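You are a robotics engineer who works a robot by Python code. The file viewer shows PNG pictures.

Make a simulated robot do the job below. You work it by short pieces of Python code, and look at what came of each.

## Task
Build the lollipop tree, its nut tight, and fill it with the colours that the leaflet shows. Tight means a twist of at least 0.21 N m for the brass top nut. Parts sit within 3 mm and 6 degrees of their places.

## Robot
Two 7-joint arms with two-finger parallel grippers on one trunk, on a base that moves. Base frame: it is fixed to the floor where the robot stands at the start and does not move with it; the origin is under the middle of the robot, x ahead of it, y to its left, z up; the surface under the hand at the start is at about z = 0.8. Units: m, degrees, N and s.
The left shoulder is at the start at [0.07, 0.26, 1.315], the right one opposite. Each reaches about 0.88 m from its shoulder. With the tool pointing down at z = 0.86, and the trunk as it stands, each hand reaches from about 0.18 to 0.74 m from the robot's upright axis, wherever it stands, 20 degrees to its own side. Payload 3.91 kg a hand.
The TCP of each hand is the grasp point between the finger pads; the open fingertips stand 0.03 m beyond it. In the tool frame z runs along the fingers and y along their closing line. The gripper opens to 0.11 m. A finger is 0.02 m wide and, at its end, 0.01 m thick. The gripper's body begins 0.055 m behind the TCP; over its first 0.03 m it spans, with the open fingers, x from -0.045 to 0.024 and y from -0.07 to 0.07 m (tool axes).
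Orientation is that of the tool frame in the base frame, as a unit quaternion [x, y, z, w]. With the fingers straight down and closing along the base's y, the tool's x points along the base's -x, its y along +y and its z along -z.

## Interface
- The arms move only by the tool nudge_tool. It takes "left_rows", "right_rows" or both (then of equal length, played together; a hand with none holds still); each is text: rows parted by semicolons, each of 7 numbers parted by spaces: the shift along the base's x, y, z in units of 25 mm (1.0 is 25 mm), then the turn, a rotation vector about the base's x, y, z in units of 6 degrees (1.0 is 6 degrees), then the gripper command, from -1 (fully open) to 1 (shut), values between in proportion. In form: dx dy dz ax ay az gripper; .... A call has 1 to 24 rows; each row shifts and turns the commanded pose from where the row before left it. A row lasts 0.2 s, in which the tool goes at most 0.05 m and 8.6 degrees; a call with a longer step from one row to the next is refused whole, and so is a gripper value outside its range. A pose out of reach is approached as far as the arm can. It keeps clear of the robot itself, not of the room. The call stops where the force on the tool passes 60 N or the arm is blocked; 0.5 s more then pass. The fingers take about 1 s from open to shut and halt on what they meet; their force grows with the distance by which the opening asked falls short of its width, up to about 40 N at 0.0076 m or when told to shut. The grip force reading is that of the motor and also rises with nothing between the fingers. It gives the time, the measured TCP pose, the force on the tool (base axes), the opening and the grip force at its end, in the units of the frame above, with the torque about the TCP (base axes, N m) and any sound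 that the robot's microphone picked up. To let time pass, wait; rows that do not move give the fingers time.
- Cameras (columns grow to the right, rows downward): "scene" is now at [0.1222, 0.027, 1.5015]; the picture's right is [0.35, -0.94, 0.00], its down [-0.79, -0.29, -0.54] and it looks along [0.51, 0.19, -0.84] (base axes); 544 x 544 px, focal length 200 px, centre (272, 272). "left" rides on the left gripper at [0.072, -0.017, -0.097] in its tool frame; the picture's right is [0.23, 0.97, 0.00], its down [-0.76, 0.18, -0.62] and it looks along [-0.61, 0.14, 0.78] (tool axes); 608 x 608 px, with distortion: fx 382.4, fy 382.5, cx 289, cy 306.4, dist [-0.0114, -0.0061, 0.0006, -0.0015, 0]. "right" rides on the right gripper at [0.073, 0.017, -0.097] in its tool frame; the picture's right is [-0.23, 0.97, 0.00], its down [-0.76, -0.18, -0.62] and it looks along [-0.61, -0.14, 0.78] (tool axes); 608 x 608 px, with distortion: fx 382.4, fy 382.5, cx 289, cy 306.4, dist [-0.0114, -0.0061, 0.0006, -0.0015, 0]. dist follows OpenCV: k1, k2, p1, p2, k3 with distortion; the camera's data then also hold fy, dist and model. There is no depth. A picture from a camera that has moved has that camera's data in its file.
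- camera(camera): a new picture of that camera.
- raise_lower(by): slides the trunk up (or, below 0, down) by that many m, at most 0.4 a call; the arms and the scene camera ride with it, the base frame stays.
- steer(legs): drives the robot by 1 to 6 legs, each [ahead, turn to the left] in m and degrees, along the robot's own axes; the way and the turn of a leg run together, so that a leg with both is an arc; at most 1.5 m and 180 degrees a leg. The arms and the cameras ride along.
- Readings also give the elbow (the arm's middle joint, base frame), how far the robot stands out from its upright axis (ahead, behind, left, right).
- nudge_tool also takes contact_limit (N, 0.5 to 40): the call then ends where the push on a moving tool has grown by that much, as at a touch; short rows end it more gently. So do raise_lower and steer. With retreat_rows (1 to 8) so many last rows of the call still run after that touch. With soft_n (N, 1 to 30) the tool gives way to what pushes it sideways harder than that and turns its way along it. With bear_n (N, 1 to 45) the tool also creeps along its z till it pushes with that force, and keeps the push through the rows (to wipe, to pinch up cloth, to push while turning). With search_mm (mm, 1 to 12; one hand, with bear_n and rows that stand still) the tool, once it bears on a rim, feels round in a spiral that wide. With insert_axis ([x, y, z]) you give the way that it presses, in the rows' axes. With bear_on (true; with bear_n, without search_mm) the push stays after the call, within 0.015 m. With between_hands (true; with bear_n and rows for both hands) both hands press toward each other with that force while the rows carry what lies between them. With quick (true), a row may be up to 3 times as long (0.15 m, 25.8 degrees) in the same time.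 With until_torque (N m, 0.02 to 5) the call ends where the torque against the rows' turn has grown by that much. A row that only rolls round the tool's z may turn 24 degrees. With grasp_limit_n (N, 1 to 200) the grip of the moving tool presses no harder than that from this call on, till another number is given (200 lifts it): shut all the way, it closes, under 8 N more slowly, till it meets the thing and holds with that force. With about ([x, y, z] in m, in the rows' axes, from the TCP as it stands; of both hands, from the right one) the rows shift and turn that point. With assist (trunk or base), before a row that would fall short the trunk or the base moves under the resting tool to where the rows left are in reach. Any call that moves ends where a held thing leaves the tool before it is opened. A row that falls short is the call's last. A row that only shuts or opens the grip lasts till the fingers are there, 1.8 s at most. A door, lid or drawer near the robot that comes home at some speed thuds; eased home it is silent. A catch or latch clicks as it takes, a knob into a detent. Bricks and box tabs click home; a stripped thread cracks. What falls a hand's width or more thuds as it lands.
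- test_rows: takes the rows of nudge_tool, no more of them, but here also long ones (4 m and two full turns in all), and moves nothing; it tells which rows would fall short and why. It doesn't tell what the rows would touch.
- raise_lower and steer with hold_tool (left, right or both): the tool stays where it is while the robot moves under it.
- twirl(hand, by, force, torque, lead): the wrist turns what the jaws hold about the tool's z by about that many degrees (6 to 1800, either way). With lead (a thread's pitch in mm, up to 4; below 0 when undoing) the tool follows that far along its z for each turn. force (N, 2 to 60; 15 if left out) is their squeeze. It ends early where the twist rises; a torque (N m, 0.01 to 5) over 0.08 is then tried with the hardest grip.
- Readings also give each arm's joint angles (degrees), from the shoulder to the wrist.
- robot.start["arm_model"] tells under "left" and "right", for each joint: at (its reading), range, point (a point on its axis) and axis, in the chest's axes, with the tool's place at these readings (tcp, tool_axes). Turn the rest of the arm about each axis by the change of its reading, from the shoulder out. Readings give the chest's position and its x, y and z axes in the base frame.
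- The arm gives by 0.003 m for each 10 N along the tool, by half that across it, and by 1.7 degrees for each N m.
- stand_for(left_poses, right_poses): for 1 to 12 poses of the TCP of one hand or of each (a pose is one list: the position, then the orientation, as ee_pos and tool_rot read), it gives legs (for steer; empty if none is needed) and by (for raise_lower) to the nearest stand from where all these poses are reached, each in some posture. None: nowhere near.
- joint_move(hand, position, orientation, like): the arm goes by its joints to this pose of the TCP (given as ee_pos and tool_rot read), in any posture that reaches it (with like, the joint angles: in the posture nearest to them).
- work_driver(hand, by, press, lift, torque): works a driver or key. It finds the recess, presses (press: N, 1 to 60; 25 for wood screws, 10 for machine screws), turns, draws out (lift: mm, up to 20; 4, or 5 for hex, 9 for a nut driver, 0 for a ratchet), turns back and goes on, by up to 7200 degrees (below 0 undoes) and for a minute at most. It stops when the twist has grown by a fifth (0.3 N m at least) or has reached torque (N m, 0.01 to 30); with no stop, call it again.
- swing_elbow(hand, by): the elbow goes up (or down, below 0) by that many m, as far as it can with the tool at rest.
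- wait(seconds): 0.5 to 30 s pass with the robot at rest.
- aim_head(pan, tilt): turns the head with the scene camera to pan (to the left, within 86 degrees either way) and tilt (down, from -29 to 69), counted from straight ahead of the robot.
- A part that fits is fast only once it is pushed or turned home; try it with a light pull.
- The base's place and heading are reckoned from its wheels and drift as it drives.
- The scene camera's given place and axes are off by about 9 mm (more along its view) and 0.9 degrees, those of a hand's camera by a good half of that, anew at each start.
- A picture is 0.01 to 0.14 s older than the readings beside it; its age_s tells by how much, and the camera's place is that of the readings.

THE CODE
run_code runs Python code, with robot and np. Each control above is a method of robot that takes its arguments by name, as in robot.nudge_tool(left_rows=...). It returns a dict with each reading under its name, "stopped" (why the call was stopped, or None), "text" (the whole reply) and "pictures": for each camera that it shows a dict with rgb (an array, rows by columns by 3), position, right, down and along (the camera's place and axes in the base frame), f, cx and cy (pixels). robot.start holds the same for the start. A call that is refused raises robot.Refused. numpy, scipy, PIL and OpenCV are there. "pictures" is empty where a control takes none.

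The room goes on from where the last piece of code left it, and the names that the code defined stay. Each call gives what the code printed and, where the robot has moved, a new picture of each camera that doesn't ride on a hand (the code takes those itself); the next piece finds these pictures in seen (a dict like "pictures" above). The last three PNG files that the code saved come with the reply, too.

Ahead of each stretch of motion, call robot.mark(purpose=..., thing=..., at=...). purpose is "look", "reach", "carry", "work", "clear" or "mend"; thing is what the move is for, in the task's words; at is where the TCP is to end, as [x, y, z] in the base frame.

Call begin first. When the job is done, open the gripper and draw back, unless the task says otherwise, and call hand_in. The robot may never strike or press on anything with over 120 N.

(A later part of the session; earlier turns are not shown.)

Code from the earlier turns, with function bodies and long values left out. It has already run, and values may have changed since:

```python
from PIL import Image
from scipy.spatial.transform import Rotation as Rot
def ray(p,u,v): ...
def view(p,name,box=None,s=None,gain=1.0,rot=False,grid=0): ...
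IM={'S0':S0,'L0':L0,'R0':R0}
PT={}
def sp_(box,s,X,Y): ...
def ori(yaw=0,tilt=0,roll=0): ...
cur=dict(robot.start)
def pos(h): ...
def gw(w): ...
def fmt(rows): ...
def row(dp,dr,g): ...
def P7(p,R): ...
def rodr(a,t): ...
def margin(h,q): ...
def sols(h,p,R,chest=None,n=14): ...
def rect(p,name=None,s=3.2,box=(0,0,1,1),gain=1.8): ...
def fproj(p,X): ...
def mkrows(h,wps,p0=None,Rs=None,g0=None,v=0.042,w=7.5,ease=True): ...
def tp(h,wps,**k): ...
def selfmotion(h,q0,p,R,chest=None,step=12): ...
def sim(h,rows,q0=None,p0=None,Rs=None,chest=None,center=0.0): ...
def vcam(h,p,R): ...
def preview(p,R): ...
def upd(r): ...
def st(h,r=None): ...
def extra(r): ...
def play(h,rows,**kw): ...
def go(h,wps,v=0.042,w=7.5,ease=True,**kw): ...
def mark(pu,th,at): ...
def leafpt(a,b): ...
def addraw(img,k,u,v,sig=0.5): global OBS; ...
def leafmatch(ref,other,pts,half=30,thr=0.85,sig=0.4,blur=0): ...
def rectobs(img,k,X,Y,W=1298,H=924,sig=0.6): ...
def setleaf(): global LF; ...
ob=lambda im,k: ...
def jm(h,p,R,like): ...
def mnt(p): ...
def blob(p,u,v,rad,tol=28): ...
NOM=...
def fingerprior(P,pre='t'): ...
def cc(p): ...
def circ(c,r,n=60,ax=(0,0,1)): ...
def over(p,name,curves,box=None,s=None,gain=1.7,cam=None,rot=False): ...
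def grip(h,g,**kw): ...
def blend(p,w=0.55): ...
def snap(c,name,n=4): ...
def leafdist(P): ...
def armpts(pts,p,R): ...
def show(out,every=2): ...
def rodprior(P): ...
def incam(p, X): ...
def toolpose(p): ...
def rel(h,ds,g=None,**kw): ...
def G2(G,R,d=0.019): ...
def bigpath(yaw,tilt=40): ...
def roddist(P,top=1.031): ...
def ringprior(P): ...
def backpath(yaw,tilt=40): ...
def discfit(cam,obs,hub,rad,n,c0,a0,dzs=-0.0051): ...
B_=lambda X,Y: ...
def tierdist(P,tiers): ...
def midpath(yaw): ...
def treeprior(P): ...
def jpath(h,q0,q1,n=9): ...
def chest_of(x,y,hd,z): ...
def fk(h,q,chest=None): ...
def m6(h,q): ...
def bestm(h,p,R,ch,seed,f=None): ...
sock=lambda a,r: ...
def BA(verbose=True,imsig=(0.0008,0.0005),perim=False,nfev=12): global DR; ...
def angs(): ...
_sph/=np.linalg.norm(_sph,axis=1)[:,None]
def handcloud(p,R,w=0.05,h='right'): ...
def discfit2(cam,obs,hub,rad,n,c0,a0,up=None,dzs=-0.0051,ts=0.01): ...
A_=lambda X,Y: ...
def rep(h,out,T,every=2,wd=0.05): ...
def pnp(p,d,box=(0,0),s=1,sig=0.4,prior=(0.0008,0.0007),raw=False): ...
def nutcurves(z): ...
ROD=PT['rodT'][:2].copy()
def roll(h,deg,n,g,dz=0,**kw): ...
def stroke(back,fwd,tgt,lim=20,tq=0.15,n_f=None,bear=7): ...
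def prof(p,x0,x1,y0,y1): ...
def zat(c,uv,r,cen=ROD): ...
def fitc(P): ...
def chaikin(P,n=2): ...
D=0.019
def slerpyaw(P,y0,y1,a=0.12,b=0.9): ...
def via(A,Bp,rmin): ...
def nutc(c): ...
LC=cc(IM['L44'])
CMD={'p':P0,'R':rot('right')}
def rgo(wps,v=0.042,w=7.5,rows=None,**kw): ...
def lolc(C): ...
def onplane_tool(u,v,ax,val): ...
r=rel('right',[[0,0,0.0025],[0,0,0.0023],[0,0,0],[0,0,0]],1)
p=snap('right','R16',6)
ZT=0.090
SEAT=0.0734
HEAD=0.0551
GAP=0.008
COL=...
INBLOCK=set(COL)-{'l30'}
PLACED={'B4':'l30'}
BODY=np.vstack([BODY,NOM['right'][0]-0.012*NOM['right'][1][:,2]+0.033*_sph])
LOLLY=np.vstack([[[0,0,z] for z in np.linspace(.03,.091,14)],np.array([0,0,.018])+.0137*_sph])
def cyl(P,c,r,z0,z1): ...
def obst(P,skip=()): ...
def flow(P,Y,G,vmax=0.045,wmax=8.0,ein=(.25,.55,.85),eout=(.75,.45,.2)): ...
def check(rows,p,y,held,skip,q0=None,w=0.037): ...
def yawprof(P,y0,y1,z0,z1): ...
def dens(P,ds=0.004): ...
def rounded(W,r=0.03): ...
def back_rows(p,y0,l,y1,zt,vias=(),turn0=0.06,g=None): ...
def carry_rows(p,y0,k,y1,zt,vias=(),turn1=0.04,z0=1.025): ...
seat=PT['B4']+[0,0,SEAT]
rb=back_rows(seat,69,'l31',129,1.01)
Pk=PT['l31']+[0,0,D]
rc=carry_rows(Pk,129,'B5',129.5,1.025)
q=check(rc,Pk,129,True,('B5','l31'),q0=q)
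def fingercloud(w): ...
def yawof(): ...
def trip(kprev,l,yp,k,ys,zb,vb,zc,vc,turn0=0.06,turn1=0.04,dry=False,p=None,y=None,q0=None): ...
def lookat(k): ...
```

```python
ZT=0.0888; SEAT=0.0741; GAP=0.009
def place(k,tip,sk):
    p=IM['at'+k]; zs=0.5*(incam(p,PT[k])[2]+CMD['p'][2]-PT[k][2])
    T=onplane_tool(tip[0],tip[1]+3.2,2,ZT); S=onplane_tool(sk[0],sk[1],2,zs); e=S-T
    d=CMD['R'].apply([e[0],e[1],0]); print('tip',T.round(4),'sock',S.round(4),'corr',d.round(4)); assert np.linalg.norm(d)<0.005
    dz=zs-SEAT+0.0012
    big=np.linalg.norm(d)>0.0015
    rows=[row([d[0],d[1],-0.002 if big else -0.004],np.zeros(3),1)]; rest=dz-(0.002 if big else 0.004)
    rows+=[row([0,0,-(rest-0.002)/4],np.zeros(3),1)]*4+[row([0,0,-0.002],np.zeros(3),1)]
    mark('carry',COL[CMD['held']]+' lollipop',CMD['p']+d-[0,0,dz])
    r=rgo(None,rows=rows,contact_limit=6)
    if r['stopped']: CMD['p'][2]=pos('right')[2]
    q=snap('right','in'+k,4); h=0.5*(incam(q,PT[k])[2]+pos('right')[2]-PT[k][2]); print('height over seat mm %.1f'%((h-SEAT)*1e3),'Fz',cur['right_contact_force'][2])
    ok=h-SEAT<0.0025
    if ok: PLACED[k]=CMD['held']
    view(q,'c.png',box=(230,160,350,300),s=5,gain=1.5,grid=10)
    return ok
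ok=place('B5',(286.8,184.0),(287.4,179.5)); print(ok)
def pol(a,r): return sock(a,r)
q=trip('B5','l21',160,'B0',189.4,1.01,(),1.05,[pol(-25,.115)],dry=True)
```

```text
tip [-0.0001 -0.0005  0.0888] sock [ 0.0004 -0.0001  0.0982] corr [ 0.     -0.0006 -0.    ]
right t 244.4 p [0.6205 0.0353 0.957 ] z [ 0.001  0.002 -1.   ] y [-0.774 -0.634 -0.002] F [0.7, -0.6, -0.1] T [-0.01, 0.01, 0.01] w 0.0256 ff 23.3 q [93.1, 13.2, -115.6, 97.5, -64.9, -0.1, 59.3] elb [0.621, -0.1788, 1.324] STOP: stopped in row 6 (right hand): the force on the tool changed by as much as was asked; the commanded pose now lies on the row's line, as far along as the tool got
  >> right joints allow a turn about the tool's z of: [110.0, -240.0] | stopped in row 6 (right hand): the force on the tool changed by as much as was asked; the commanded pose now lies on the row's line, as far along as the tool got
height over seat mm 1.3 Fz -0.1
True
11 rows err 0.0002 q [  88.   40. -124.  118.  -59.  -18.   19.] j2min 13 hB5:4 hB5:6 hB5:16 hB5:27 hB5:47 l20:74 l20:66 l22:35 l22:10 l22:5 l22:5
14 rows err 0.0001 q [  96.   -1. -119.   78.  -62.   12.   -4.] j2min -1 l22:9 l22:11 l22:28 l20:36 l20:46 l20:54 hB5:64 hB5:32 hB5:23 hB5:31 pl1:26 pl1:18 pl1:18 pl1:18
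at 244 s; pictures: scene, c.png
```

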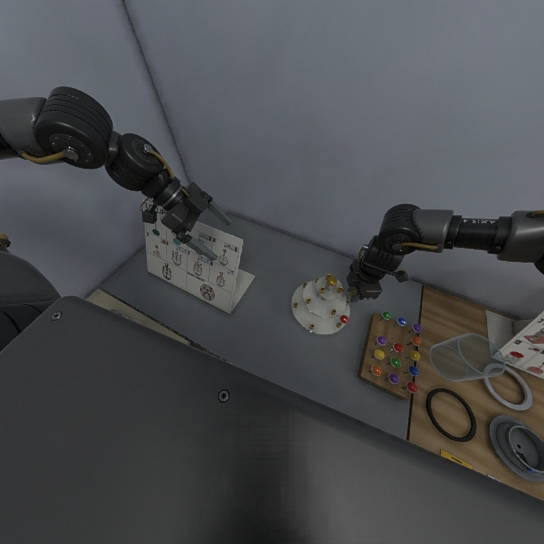

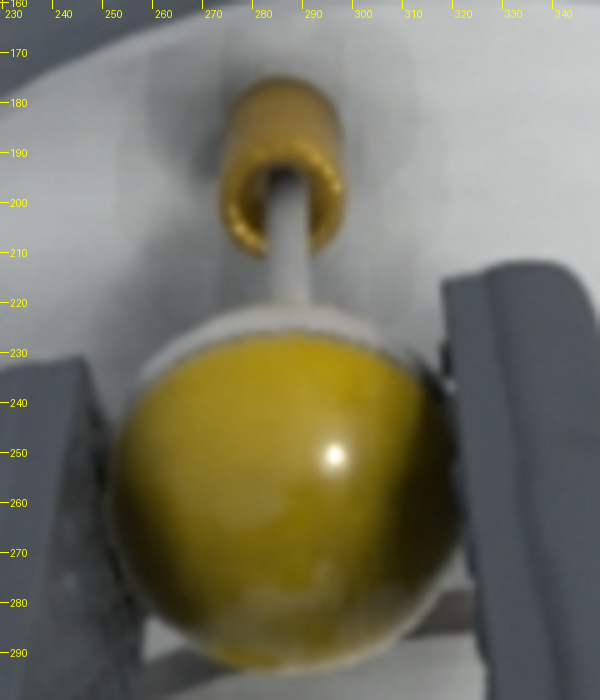

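```python
PLAN={'B0':('B5','l21',160,'B0',189.4,1.01,(),1.05,[pol(-25,.115)]),
'B1':('B0','l22',200,'B1',249.5,1.02,[pol(-25,.12)],1.06,[pol(-30,.115),pol(20,.10)]),
'B2':('B1','l02',280,'B2',309.4,1.10,(),1.06,[pol(215,.105),pol(165,.10)]),
'B3':('B2','l10',335,'B3',369.5,1.03,[pol(170,.115),pol(220,.125)],1.055,[pol(225,.11)]),
'M1':('B3','l11',345,'M1',324.2,1.02,[pol(225,.125)],1.07,[pol(225,.10),pol(180,.08)]),
'M0':('M1','l32',280,'M0',234,1.09,(),1.07,[pol(-30,.10),pol(15,.085)]),
'M3':('M0','l40',185,'M3',144.1,1.08,(),1.07,()),
'M2':('M3','l00',100,'M2',54.2,1.07,(),1.07,()),
'S2':('M2','l01',75,'S2',99,1.07,(),1.135,()),
'S0':('S2','l42',160,'S0',218.9,1.135,(),1.145,[pol(-20,.075)]),
'S1':('S0','l20',280,'S1',339,1.14,(),1.145,[pol(215,.075)])}
def dryall(keys):
    sv=(dict(PLACED),set(INBLOCK)); q=None; p=None; y=None
    for k in keys:
        a=PLAN[k]; print('==',k,a[1]); q=trip(*a,dry=True,p=p,y=y,q0=q); PLACED[k]=a[1]; INBLOCK.discard(a[1]); p=PT[k]+[0,0,SEAT]; y=a[4]
    PLACED.clear(); PLACED.update(sv[0]); INBLOCK.clear(); INBLOCK.update(sv[1])
dryall(list(PLAN))
```

```text
== B0 l21
11 rows err 0.0002 q [  88.   40. -124.  118.  -59.  -18.   19.] j2min 13 hB5:4 hB5:6 hB5:16 hB5:27 hB5:47 l20:74 l20:66 l22:35 l22:10 l22:5 l22:5
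14 rows err 0.0001 q [  96.   -1. -119.   78.  -62.   12.   -4.] j2min -1 l22:9 l22:11 l22:28 l20:36 l20:46 l20:54 hB5:64 hB5:32 hB5:23 hB5:31 pl1:26 pl1:18 pl1:18 pl1:18
== B1 l22
14 rows err 0.0002 q [  92.   46. -131.  119.  -54.  -17.  -28.] j2min -1 hB0:5 hB0:6 hB0:21 hB0:38 hB5:41 hB5:38 hB5:50 hB5:79 l20:82 l32:75 l12:48 l12:27 l12:23 l12:23
17 rows err 0.0001 q [  98.  -12. -123.   77.  -58.   16.  -54.] j2min -12 l12:19 l12:23 l12:33 l12:36 l32:51 l20:66 l40:65 hB5:63 hB5:35 hB5:31 hB0:30 hB0:18 hB0:28 M0:26 pl1:18 pl1:18 M0:18
== B2 l02
19 rows err 0.0228 q [  94.   43. -145.  134.  -45.  -31.  -98.] j2min -13 hB1:5 hB1:6 hB1:26 pl2:43 nut:50 nut:23 nut:17 nut:20 S2:48 S2:78 hB4:102 hB4:123 l11:123 l12:113 l12:79 l12:38 l12:10 l12:4 l12:4
17 rows err 0.0236 q [ 112.  -21. -137.   98.  -33.   14.  -87.] j2min -21 l12:10 l12:11 l12:28 l12:34 l01:43 l01:48 l00:54 l00:71 hB4:53 hB4:47 pl2:45 S1:38 M1:35 pl1:26 pl1:18 pl1:18 M1:17
== B3 l10
14 rows err 0.0002 q [  97.   21. -146.  126.  -40.  -22. -138.] j2min -22 hB2:5 hB2:6 hB2:24 pl2:37 pl2:36 pl2:36 pl2:43 hB4:49 hB4:53 hB4:69 l11:39 l11:12 l11:6 l11:6
12 rows err 0.0001 q [ 109.  -10. -131.  117.  -42.   -1. -145.] j2min -10 l11:10 l11:11 l11:29 l20:34 l20:56 hB4:51 hB4:35 hB4:37 pl1:27 pl1:18 pl1:18 pl1:18
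== M1 l11
12 rows err 0.0002 q [  97.   31. -146.  127.  -41.  -23. -157.] j2min -11 hB3:5 hB3:6 hB3:22 hB3:38 hB4:48 hB4:48 hB4:67 l01:76 l12:40 l12:12 l12:4 l12:4
14 rows err 0.0001 q [ 116.  -10. -126.  107.  -45.   14. -105.] j2min -10 l12:9 l12:10 l12:27 l01:33 l01:52 l20:65 hB4:67 hB4:42 hB4:38 hB3:36 pl2:31 pl2:19 pl2:17 S1:15
== M0 l32
15 rows err 0.0002 q [ 100.   37. -146.  110.  -40.   -7. -109.] j2min -10 hM1:5 hM1:7 hM1:23 nut:13 nut:11 S2:34 S2:65 hB5:101 l20:123 l41:114 l42:83 l42:40 l42:11 l42:4 l42:3
15 rows err 0.0002 q [ 108.   -6. -121.   89.  -57.   19.  -34.] j2min -6 l42:9 l42:10 l42:28 l42:34 l42:50 l41:57 l40:60 hB5:63 hB5:36 hB5:32 hB0:37 hB0:30 pl2:19 pl2:17 S0:15
== M3 l40
13 rows err 0.0001 q [  93.   27. -130.   99.  -51.   -3.   -9.] j2min -6 hM0:5 hM0:6 hM0:17 nut:6 nut:15 S2:35 pl2:62 hB5:73 l41:78 l41:37 l41:11 l41:5 l41:5
11 rows err 0.0002 q [ 105.    8. -115.  100.  -65.   11.   52.] j2min 8 l41:11 l41:12 l41:29 l41:36 l41:59 hB5:89 hB5:53 hB5:29 hB5:27 pl2:18 pl2:17
== M2 l00
12 rows err 0.0112 q [  94.   19. -146.  134.  -42.  -31.  104.] j2min 8 hM3:5 hM3:6 hM3:13 hM3:21 S2:48 hB4:71 hB4:84 l01:87 l01:51 l01:32 l01:29 l01:29
12 rows err 0.0261 q [ 124.   -6. -140.  119.  -30.    9.  165.] j2min -6 l01:21 l01:25 l01:35 l01:35 l01:54 l01:86 hB4:85 hB4:52 hB4:31 hB4:28 pl2:18 pl2:17
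== S2 l01
12 rows err 0.0167 q [  94.   31. -146.  135.  -44.  -32.  118.] j2min -6 hM2:5 hM2:6 hM2:15 hM2:31 hM2:65 hB4:102 l20:116 l12:85 l12:47 l12:26 l12:22 l12:22
15 rows err 0.0408 q [ 130.   -4. -138.  112.  -31.   22.  115.] j2min -4 l12:27 l12:28 l12:40 l12:54 l12:71 l12:101 l12:136 l20:163 hM2:134 hM2:96 hM2:62 hM2:40 nut:28 nut:17 nut:16
== S0 l42
14 rows err 0.0002 q [ 100.   34. -146.  101.  -39.   -0.    8.] j2min -4 hS2:5 hS2:6 hS2:16 hS2:33 hS2:69 hM3:105 hS2:130 l41:143 jar:109 jar:73 l41:39 l41:12 l41:5 l41:5
15 rows err 0.0002 q [ 122.   -4. -127.  100.  -46.   26.  -11.] j2min -4 l41:10 l41:10 l41:27 l41:35 l41:46 l41:59 l41:82 hS2:89 hM3:73 hM3:45 hM3:35 hM3:36 nut:18 nut:16 nut:16
== S1 l20
14 rows err 0.0001 q [  99.   21. -146.  119.  -38.  -14.  -89.] j2min -4 hS0:5 hS0:6 hS0:14 hS2:7 hS2:4 hS2:28 hS2:67 hS2:92 hS2:86 hS2:65 hS2:55 hM2:53 hM2:47 hB4:43
13 rows err 0.0001 q [ 126.   -5. -127.  110.  -42.   22. -121.] j2min -5 hB4:46 hM2:50 hS2:54 hS2:57 hS2:70 hB4:67 hB4:58 hM2:34 hM2:28 hM2:34 nut:19 nut:16 nut:16
at 244 s; pictures: none, as the robot has not moved
```

```python
PLAN['B2']=('B1','l02',280,'B2',309.4,1.12,(),1.06,[pol(215,.105),pol(165,.10)])
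PLAN['M0']=('M1','l32',280,'M0',234,1.12,(),1.07,[pol(-30,.10),pol(15,.085)])
PLAN['M3']=('M0','l40',185,'M3',144.1,1.085,[pol(10,.095)],1.075,())
PLAN['S1']=('S0','l20',280,'S1',339,1.165,[pol(-30,.08)],1.145,[pol(215,.075)])
def reach_ok(a):
    kprev,l,yp,k,ys,zb,vb,zc,vc=a[:9]; p=CMD['p']; rb=back_rows(p,yawof(),l,yp,zb,vb); rc=carry_rows(PT[l]+[0,0,D],yp,k,ys,zc,vc)
    def merge(rows,n): 
        rows=np.array(rows); return [np.r_[rows[i:i+n,:6].sum(0),rows[min(i+n,len(rows))-1,6]] for i in range(0,len(rows),n)]
    t=robot.test_rows(right_rows=fmt(merge(rb,2)+merge(rc,2)+[row([0,0,-.025],np.zeros(3),1)]))['text']; print(t); return 'every row is in reach' in t
def cycle(k):
    a=PLAN[k]; assert reach_ok(a); trip(*a); lookat(k)
cycle('B0')
```

```text
every row is in reach
right t 245.1 p [0.6193 0.036  0.9588] z [ 0.001  0.002 -1.   ] y [-0.774 -0.634 -0.002] F [0.2, 0.6, -0.8] T [0.04, 0.03, 0.0] w 0.0362 ff 0.0 q [93.1, 13.0, -115.6, 97.5, -65.0, -0.2, 59.5] elb [0.6258, -0.1775, 1.3231] STOP: None
  >> right joints allow a turn about the tool's z of: [110.0, -240.0]
right t 247.8 p [ 0.5721 -0.1547  0.8989] z [-0.002  0.002 -1.   ] y [-0.344 -0.939 -0.002] F [0.8, -0.1, 0.2] T [0.01, 0.03, 0.0] w 0.0362 ff 0.0 q [87.1, 40.4, -123.2, 118.2, -59.0, -17.7, 18.7] elb [0.6013, -0.3574, 1.2853] STOP: None
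  >> right joints allow a turn about the tool's z of: [150.0, -190.0]
right t 248.8 p [ 0.5723 -0.1543  0.8993] z [-0.002  0.002 -1.   ] y [-0.344 -0.939 -0.002] F [-0.6, -0.7, 0.0] T [0.0, -0.02, 0.01] w 0.0251 ff 23.5 q [87.2, 40.3, -123.2, 118.1, -59.1, -17.6, 18.7] elb [0.5994, -0.3574, 1.2842] STOP: None
  >> right joints allow a turn about the tool's z of: [150.0, -190.0]
right t 252.1 p [0.6518 0.1212 0.9802] z [ 0.004  0.004 -1.   ] y [ 0.167 -0.986 -0.004] F [-0.4, 0.4, -0.5] T [0.01, -0.03, 0.01] w 0.0251 ff 23.2 q [96.0, -0.1, -118.1, 78.3, -63.4, 11.2, -4.8] elb [0.6034, -0.0918, 1.3408] STOP: None
  >> right joints allow a turn about the tool's z of: [180.0, -180.0]
box (258, 150, 318, 230) pred socket 288.5 180.6 in tool [-0.0003  0.0004  0.0982]
at 252 s; pictures: scene, a.png, b.png
```

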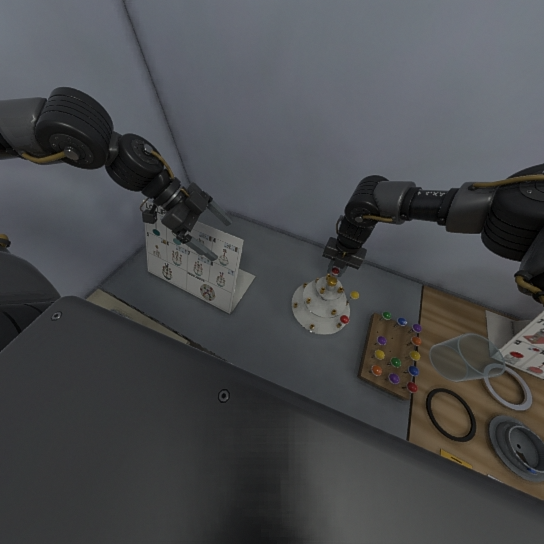

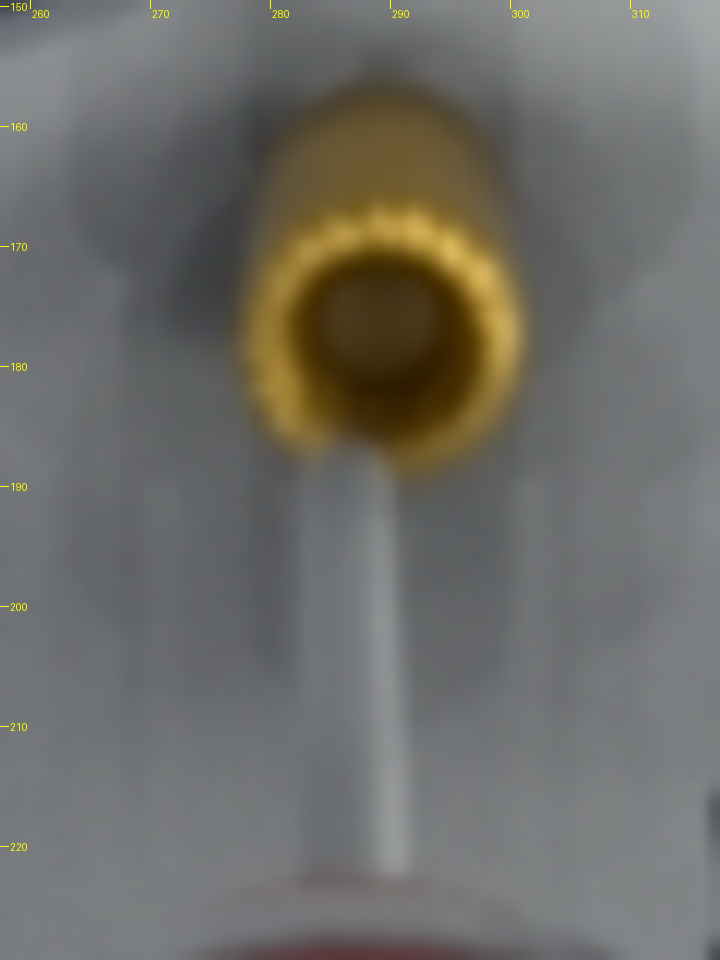

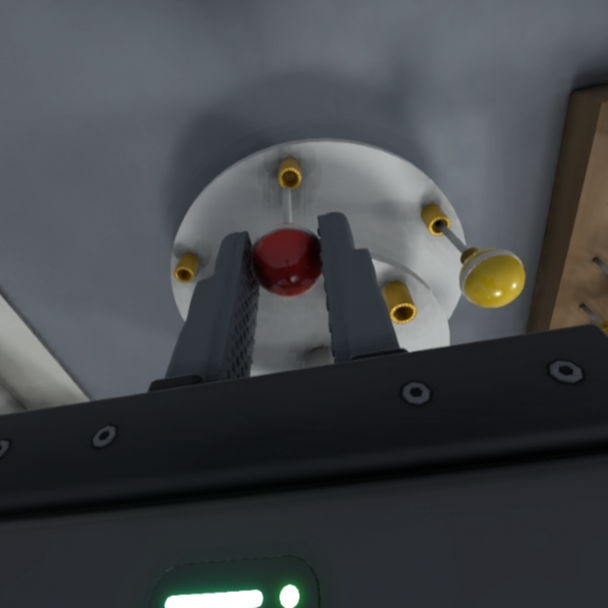

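```python
ok=place('B0',(286.3,186.2),(289.5,177.8)); print(ok)
def headc(k): return [circ(PT[k]+[0,0,HEAD],.0137,36),PT[k]+[0,0,HEAD],circ(PT[k],.0058,16)]
over(IM['atB0'],'a.png',headc('B5'),box=(400,190,540,330),s=6,gain=1.4)
over(IM['atB5'],'b.png',headc('B4'),box=(400,190,540,330),s=6,gain=1.4)
```

```text
tip [-0.0012 -0.001   0.0888] sock [0.0011 0.0012 0.098 ] corr [ 0.0026 -0.0018 -0.    ]
right t 253.9 p [0.6538 0.1194 0.9557] z [ 0.001  0.006 -1.   ] y [ 0.165 -0.986 -0.006] F [-0.5, 0.2, 4.1] T [-0.05, 0.07, -0.01] w 0.0251 ff 23.5 q [93.3, -0.3, -119.3, 76.1, -61.8, 9.8, -6.3] elb [0.6003, -0.0918, 1.3253] STOP: None
  >> right joints allow a turn about the tool's z of: [190.0, -180.0]
height over seat mm -0.2 Fz 4.1
True
at 254 s; pictures: scene, c.png, a.png, b.png
```

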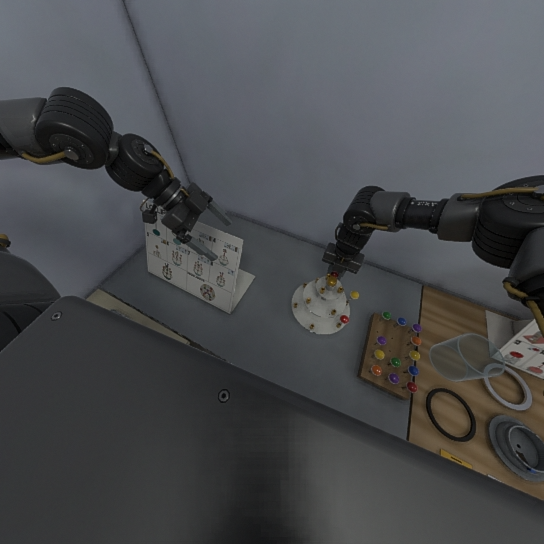

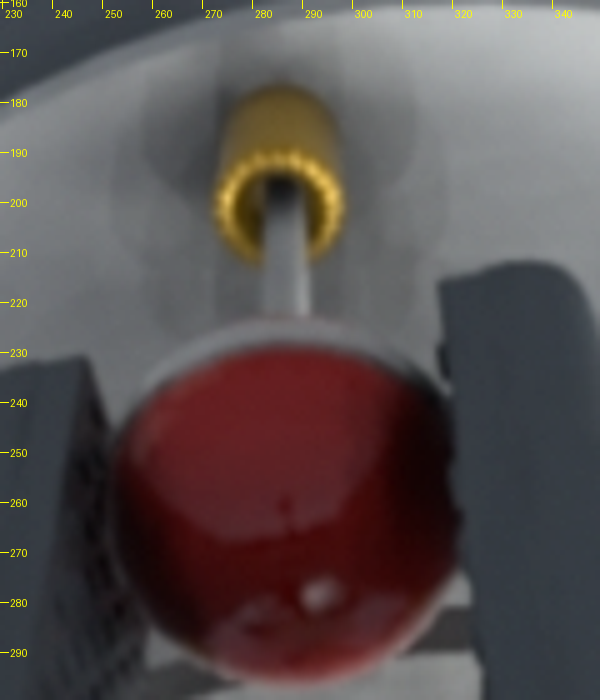

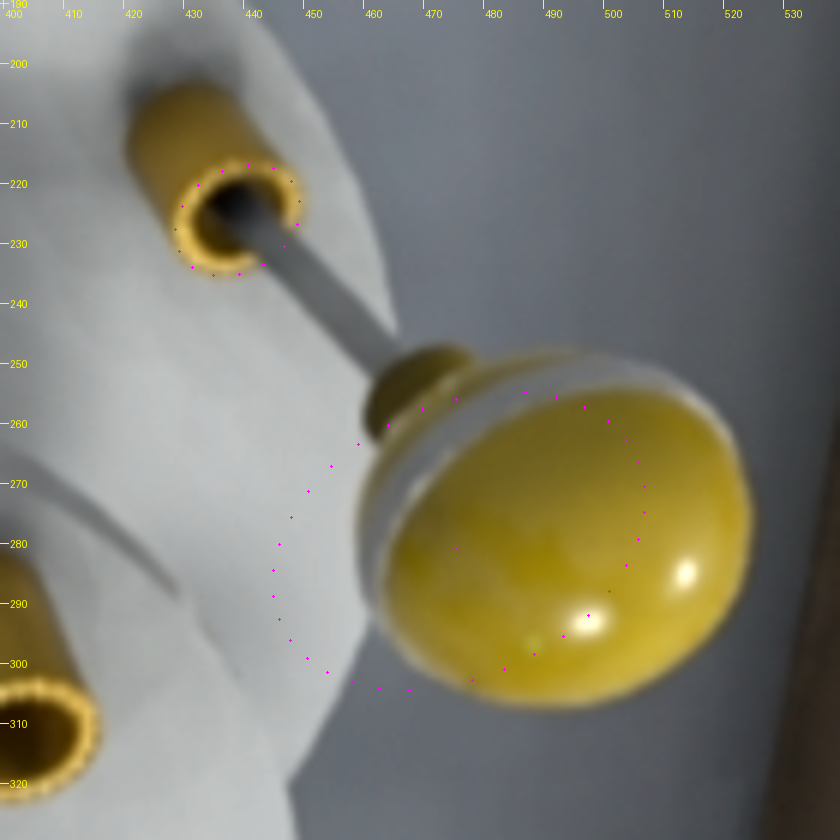

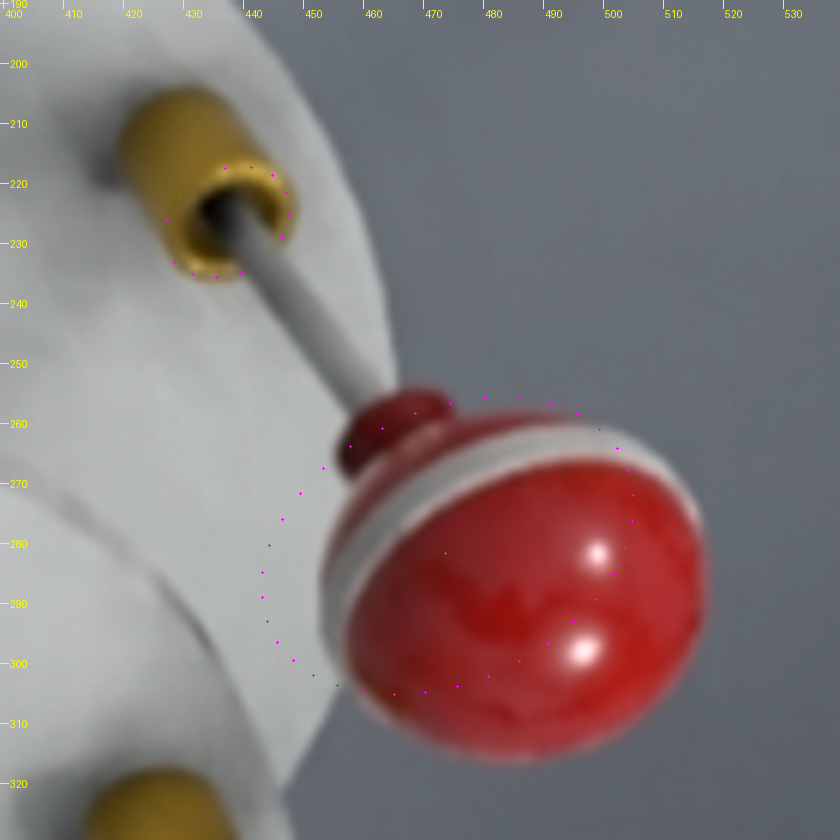

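```python
q=snap('left','L48',8)
over(q,'a.png',[x for k in PLACED for x in headc(k)],box=(200,90,380,270),s=6,gain=1.5,cam=LC)
ims=[]
for nm,k in(('L41','M0'),('L40','M2'),('L42','M0'),('L41','B1')):
    p=IM[nm]; c=cc(p); u,v=fproj(c,PT[k][None])[0]; d=PT[k]-c['position']; print(nm,k,u.round(1),v.round(1),'off axis %.1f'%np.degrees(np.arccos(-d[2]/np.linalg.norm(d))),np.linalg.norm(d).round(3))
    u,v=int(u),max(int(v),18); a=np.clip(p['rgb'][v-18:v+18,u-18:u+18].astype(float)*2.8,0,255).astype(np.uint8); ims.append(np.array(Image.fromarray(a).resize((540,540),Image.BICUBIC)))
Image.fromarray(np.vstack([np.hstack(ims[:2]),np.hstack(ims[2:])])).save('b.png')
```

```text
L41 M0 270.2 69.8 off axis 8.0 0.208
L40 M2 282.8 63.9 off axis 7.1 0.209
L42 M0 241.7 87.5 off axis 11.5 0.21
L41 B1 218.6 14.8 off axis 9.1 0.274
at 254 s; pictures: a.png, b.png
```

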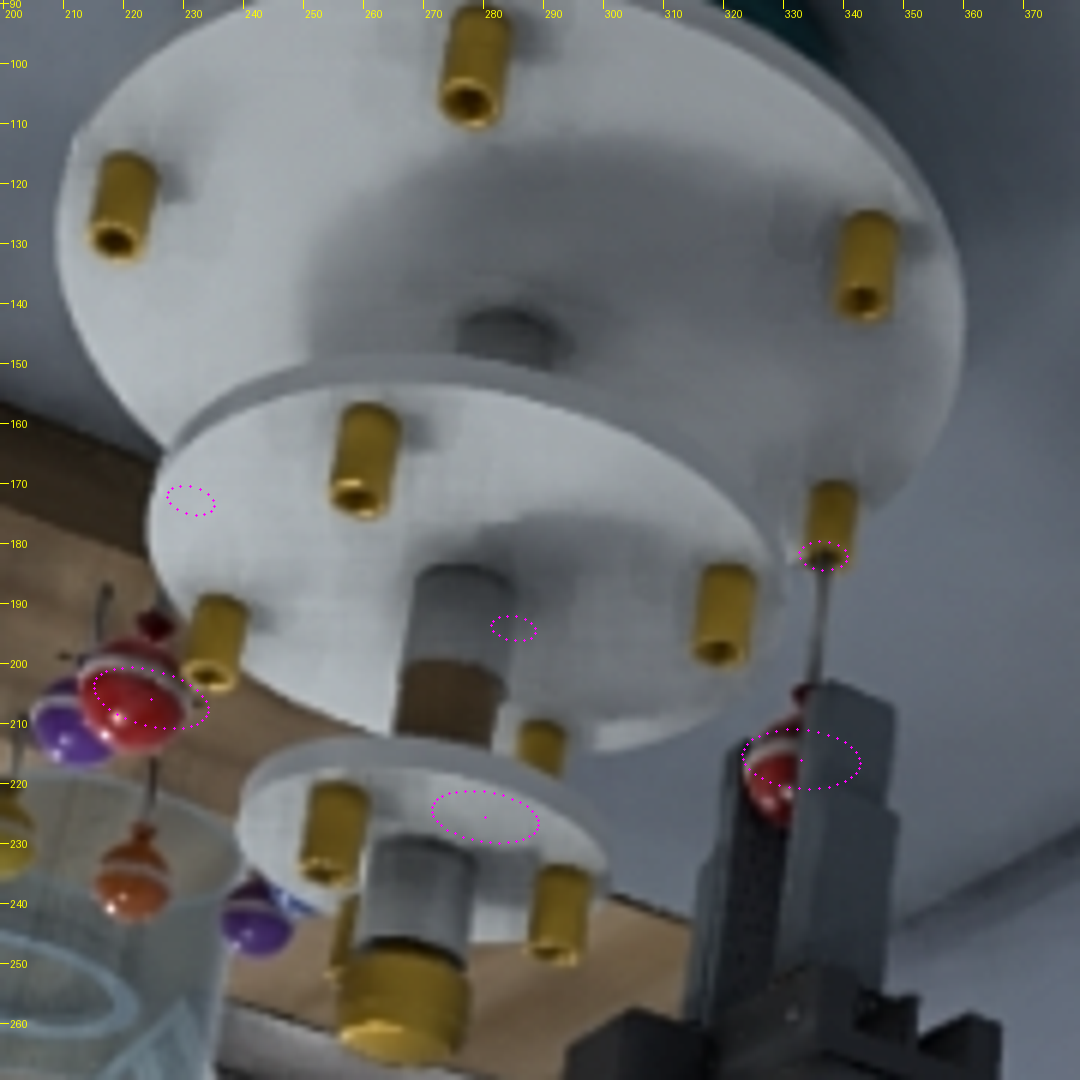

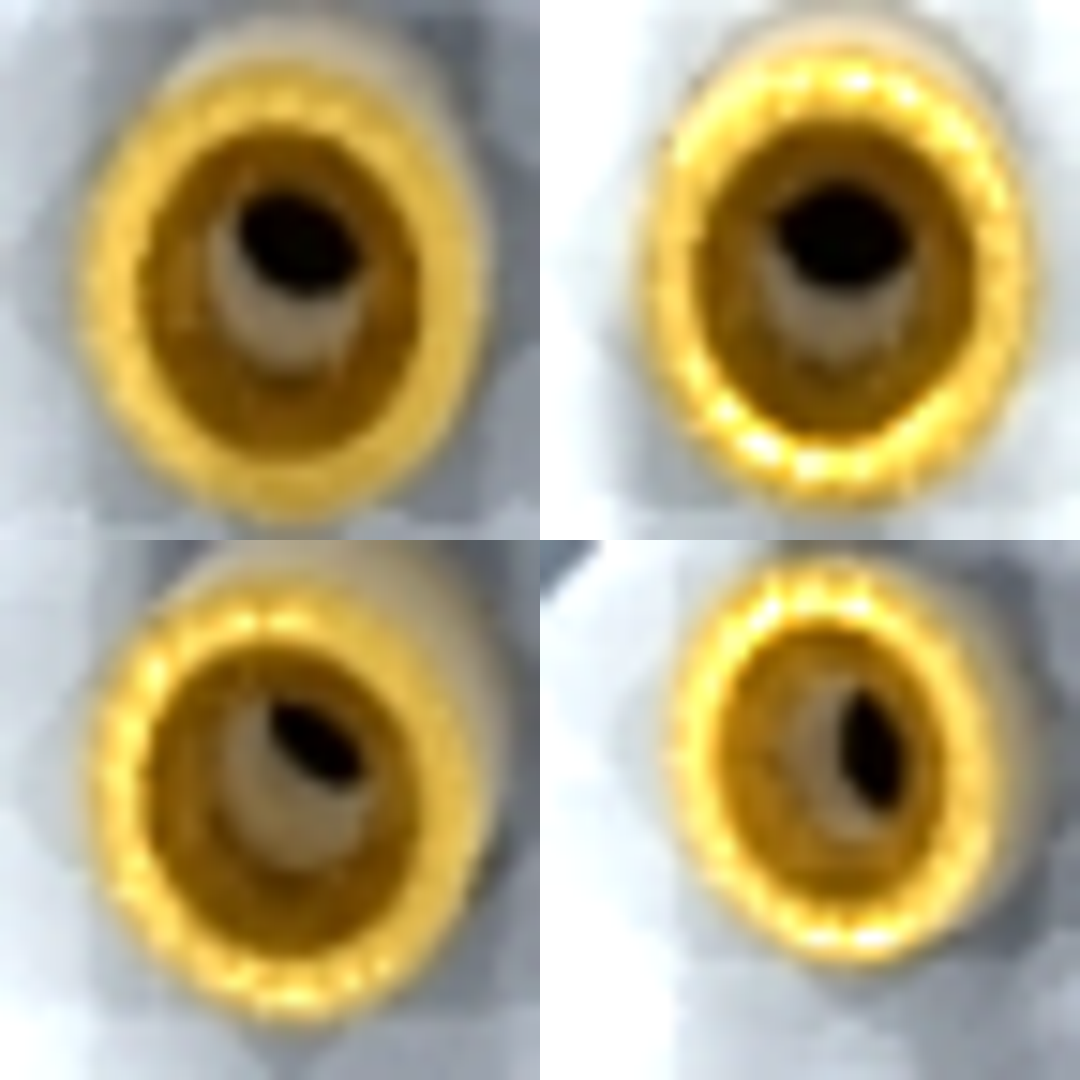

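```python
def spherefit(c,pts,r=None):
    R_=np.array([ray(c,u,v) for u,v in pts]); x=np.linalg.lstsq(R_,np.ones(len(R_)),rcond=None)[0]; n=x/np.linalg.norm(x); ang=np.arccos(1/np.linalg.norm(x)); return n,ang
def tri2(L):
    A=np.zeros((3,3));b=np.zeros(3)
    for o,d in L: M=np.eye(3)-np.outer(d,d);A+=M;b+=M@o
    X=np.linalg.solve(A,b); return X,[round(1e3*np.linalg.norm(np.cross(X-o,d)),1) for o,d in L]
pa=IM['atB5']; pnp(pa,{'B5':(287.4,179.5),'B4':(437.7,226.7),'B0':(183.5,272.3)},raw=True); ca=cc(pa)
n,ang=spherefit(ca,[sp_((400,190),6,*q) for q in[(320,600),(385,725),(510,763),(640,712),(708,590),(640,445),(500,412),(365,490)]])
print('dist',0.0133/np.sin(ang),(ca['position']+n*0.0133/np.sin(ang)-PT['B4']).round(4))
nl,al=spherefit(LC,[sp_((200,90),6,*q) for q in[(79,690),(95,733),(135,750),(175,728),(185,690),(165,650),(128,636),(92,655)]])
X,res=tri2([(ca['position'],n),(LC['position'],nl)]); print('B4 head',(X-PT['B4']).round(4),res,'r',np.linalg.norm(X-ca['position'])*np.sin(ang))
s=snap('scene','S41',10); over(s,'a.png',[x for k in PLACED for x in headc(k)]+[circ(PT[k],.0058,12) for k in('B2','B3','M1','M2','S1')],box=(285,260,370,345),s=12,gain=1.6)
view(IM['relB5'],'b.png',box=(200,150,380,310),s=5,gain=1.3,grid=10)
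view(IM['relB4'],'c.png',box=(200,150,380,310),s=5,gain=1.3,grid=10)
```

```text
pnp shift [0.2 0.3 0.8] res {'B4': [-0.0, -0.9], 'B0': [-0.1, 4.2]} n 3
dist 0.19629989067612844 [-0.0054  0.0001  0.0571]
B4 head [-0.0055  0.0005  0.0565] [np.float64(0.4), np.float64(0.4)] r 0.013346749216226852
at 254 s; pictures: a.png, b.png, c.png
```

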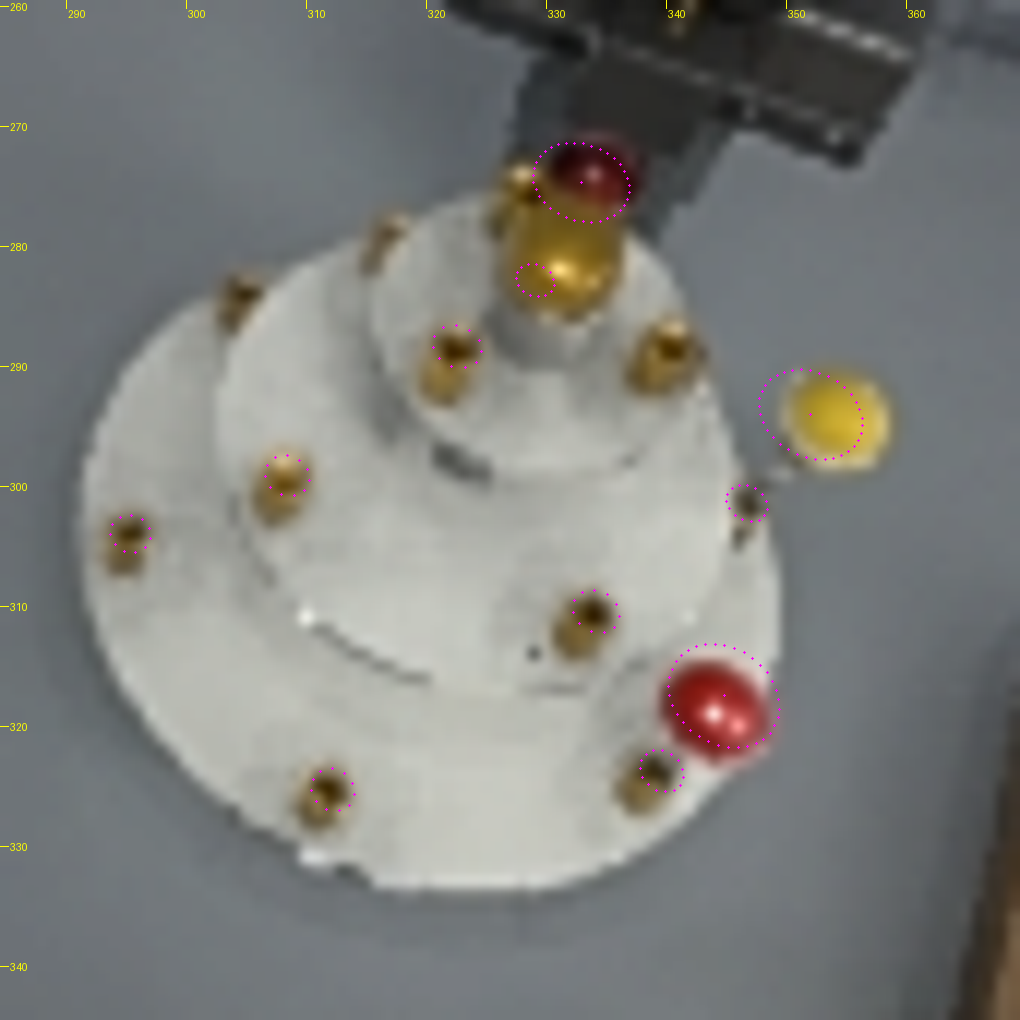

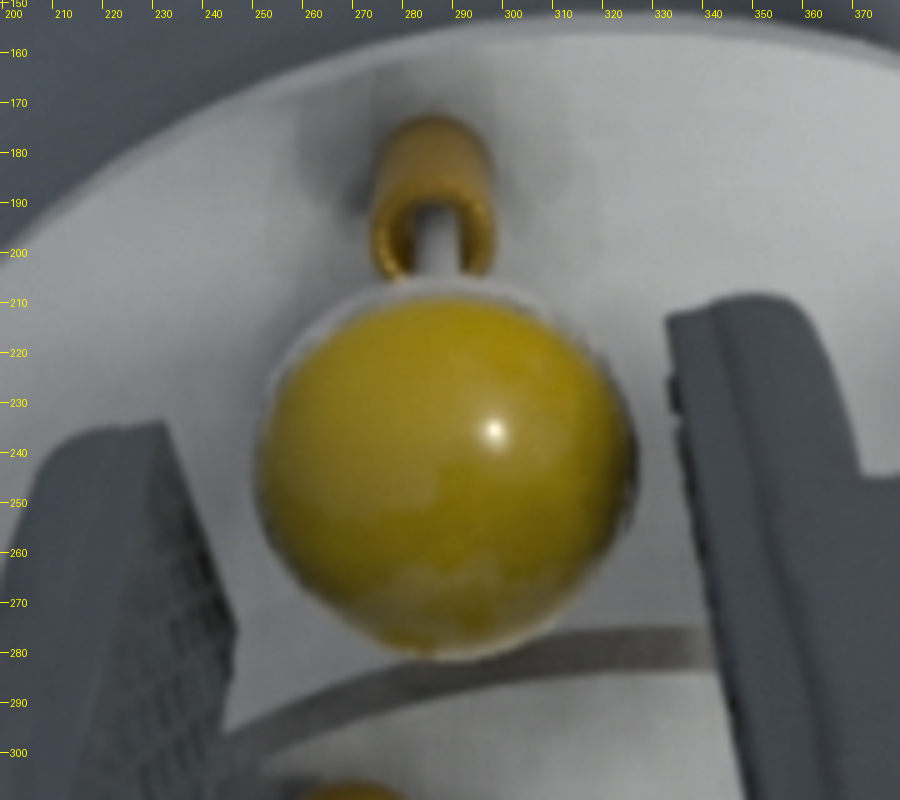

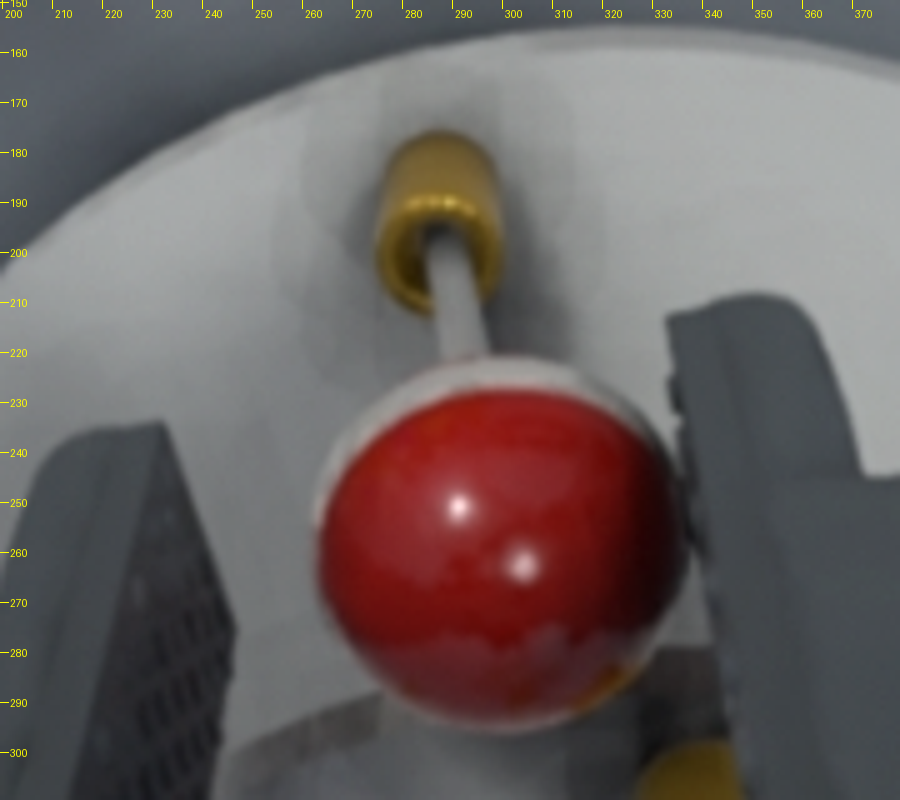

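```python
HEAD=0.056; WREL=0.042
def back_rows(p,y0,l,y1,zt,vias=(),turn0=0.06,g=None):
    Pk=PT[l]+[0,0,D]; zp=max(0.975,min(zt,0.975+0.5*(zt-0.975)))
    W=[p,[*p[:2],zt]]+[np.r_[v,zt] if len(v)==2 else v for v in vias]+[[*Pk[:2],zp],Pk]
    P=rounded(W,[0.022]+[0.06]*len(vias)+[0.03]); G=np.where(np.arange(len(P))<len(P)*0.3,gw(WREL),gw(0.037))
    return flow(P,yawprof(P,y0,y1,turn0,0.05),G)
def trip(kprev,l,yp,k,ys,zb,vb,zc,vc,turn0=0.06,turn1=0.04,dry=False,p=None,y=None,q0=None):
    p=CMD['p'].copy() if p is None else p; y=yawof() if y is None else y; Pk=PT[l]+[0,0,D]
    rb=back_rows(p,y,l,yp,zb,vb,turn0); rc=carry_rows(Pk,yp,k,ys,zc,vc,turn1)
    if dry:
        was=kprev in PLACED; PLACED.setdefault(kprev,'?')
        q=check(rb,p,y,False,(l,),q0=q0); q=check(rc,Pk,yp,True,(k,l),q0=q)
        if not was: del PLACED[kprev]
        return q
    mark('clear',COL[PLACED[kprev]]+' lollipop',p+[0,0,0.04])
    grip('right',gw(WREL))
    IM['rel'+kprev]=snap('right','tmp',3)
    mark('reach',COL[l]+' lollipop',Pk)
    r=rgo(None,rows=rb); CMD['y']=yp
    assert r['stopped'] is None and np.linalg.norm(pos('right')-Pk)<0.004,'reach'
    IM['pre'+l]=snap('right','tmp',3); IM['side'+kprev]=snap('left','tmp',4)
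    r=grip('right',1)
    assert 0.024<cur['right_grip_width']<0.0275,'grip'
    IM['grip'+l]=snap('right','tmp',4); INBLOCK.discard(l); CMD['held']=l
    mark('carry',COL[l]+' lollipop',PT[k]+[0,0,SEAT])
    r=rgo(None,rows=rc); CMD['y']=ys
    assert r['stopped'] is None,'carry'
cycle('B1')
q=snap('left','L49',16); view(q,'c.png',box=(315,115,365,195),s=13,gain=1.8,grid=10)
```

```text
every row is in reach
right t 254.4 p [0.6551 0.1193 0.955 ] z [ 0.002  0.002 -1.   ] y [ 0.165 -0.986 -0.002] F [-0.4, 0.5, 0.0] T [0.01, 0.0, -0.03] w 0.042 ff 0.0 q [93.2, -0.5, -119.4, 75.8, -61.9, 9.9, -6.4] elb [0.6004, -0.0903, 1.3224] STOP: None
  >> right joints allow a turn about the tool's z of: [190.0, -180.0]
right t 257.7 p [ 0.5783 -0.2023  0.9   ] z [-0.001  0.004 -1.   ] y [ 0.339 -0.941 -0.004] F [-0.5, 0.1, -0.4] T [-0.02, -0.03, 0.0] w 0.0371 ff 0.0 q [86.8, 48.6, -122.8, 118.3, -58.8, -17.8, -29.4] elb [0.5745, -0.4054, 1.2871] STOP: None
  >> right joints allow a turn about the tool's z of: [200.0, -140.0]
right t 258.7 p [ 0.5788 -0.2026  0.9001] z [ 0.002  0.002 -1.   ] y [ 0.339 -0.941 -0.002] F [-0.3, -0.4, 1.4] T [-0.01, 0.04, 0.0] w 0.0256 ff 23.4 q [86.8, 48.5, -122.8, 118.2, -58.9, -17.8, -29.4] elb [0.5709, -0.4024, 1.2884] STOP: None
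  >> right joints allow a turn about the tool's z of: [200.0, -140.0]
right t 262.5 p [0.5945 0.1912 0.9814] z [ 0.003 -0.    -1.   ] y [ 0.938 -0.348  0.003] F [-0.4, -0.2, -0.5] T [0.0, -0.03, -0.01] w 0.0256 ff 23.7 q [95.6, -10.7, -116.2, 75.0, -64.8, 12.1, -57.4] elb [0.5727, -0.028, 1.3365] STOP: None
  >> right joints allow a turn about the tool's z of: [240.0, -130.0]
box (258, 150, 318, 230) pred socket 288.1 180.7 in tool [-0.0006  0.0001  0.0991]
at 263 s; pictures: scene, a.png, b.png, c.png
```

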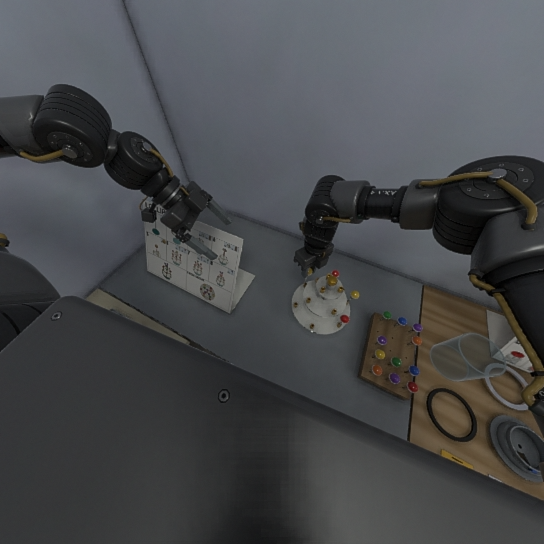

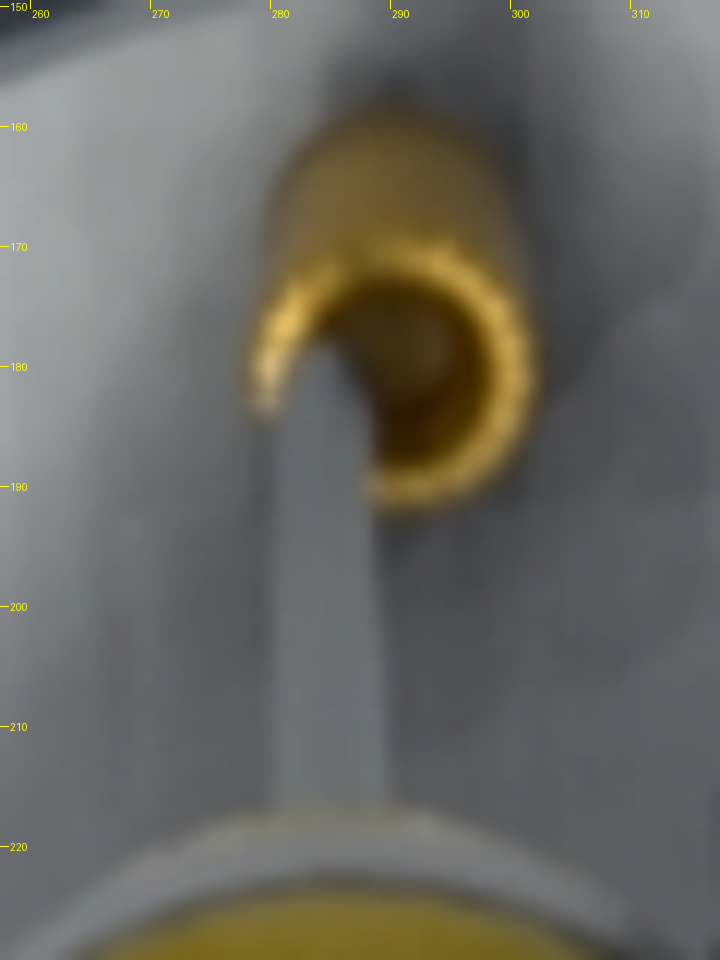

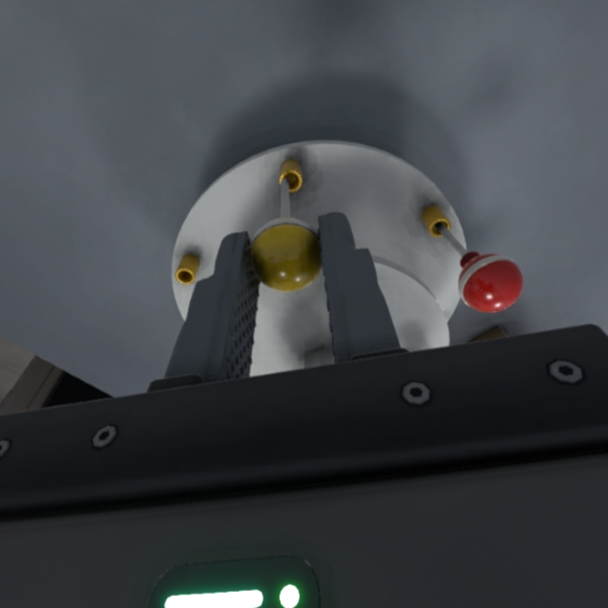

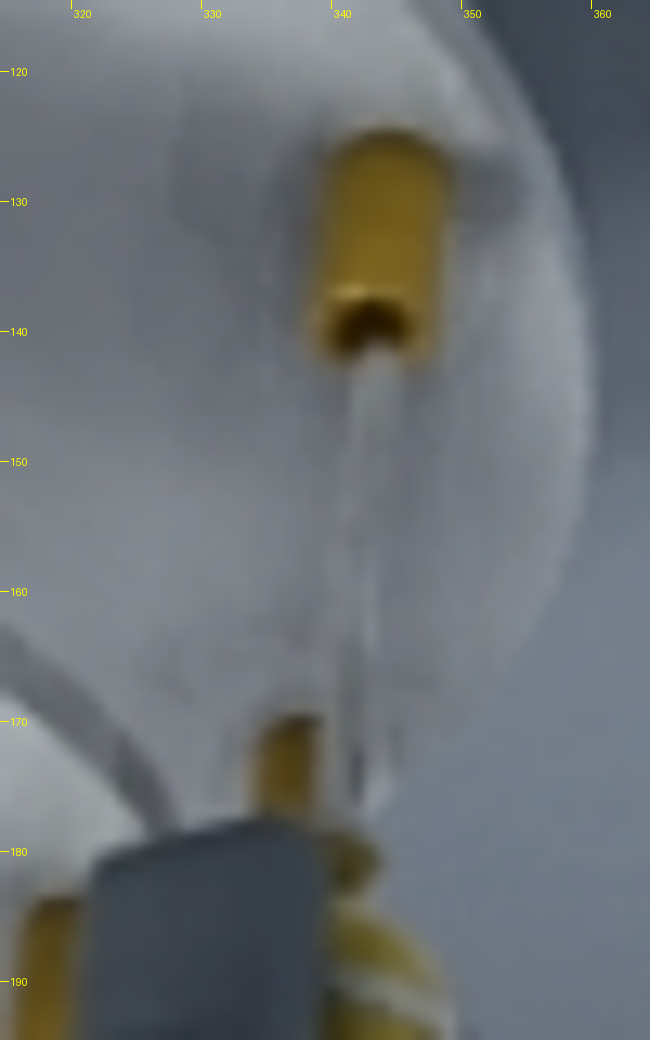

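```python
p=IM['atB1']; print(fproj(cc(p),np.array([PT['B0'],PT['B2']])).round(1))
view(p,'a.png',box=(410,195,470,255),s=10,gain=1.5,grid=10); view(p,'b.png',box=(160,240,220,300),s=10,gain=1.5,grid=10)
pnp(p,{'B1':(290.3,180.8)},raw=True); c=cc(p)
off=np.array([342.9,139.4])-fproj(LC,PT['B1'][None])[0]; print(off)
for (a,b) in(((283.8,178.6),(343.6,141.4)),((283.9,180),(343.6,142.2)),((284,181.5),(343.6,142.8))):
    X,res=tri2([(c['position'],ray(c,*a)),(LC['position'],ray(LC,*(np.array(b)-off)))]); print((X-PT['B1']).round(4),res,incam(p,X).round(4))
print(incam(p,PT['B1']))
```

```text
[[437.5 227.1]
 [183.4 276.9]]
pnp shift [-0.8  0.6 -0. ] res {} n 1
[0.2419 0.2102]
[-0.0013  0.004   0.0057] [np.float64(0.6), np.float64(0.6)] [ 0.0024 -0.0015  0.0934]
[-0.0013  0.0039  0.0069] [np.float64(0.4), np.float64(0.4)] [ 0.0023 -0.0014  0.0922]
[-0.0014  0.0037  0.0078] [np.float64(0.1), np.float64(0.1)] [ 0.0021 -0.0014  0.0913]
[-0.0009  0.0011  0.0991]
at 263 s; pictures: a.png, b.png
```

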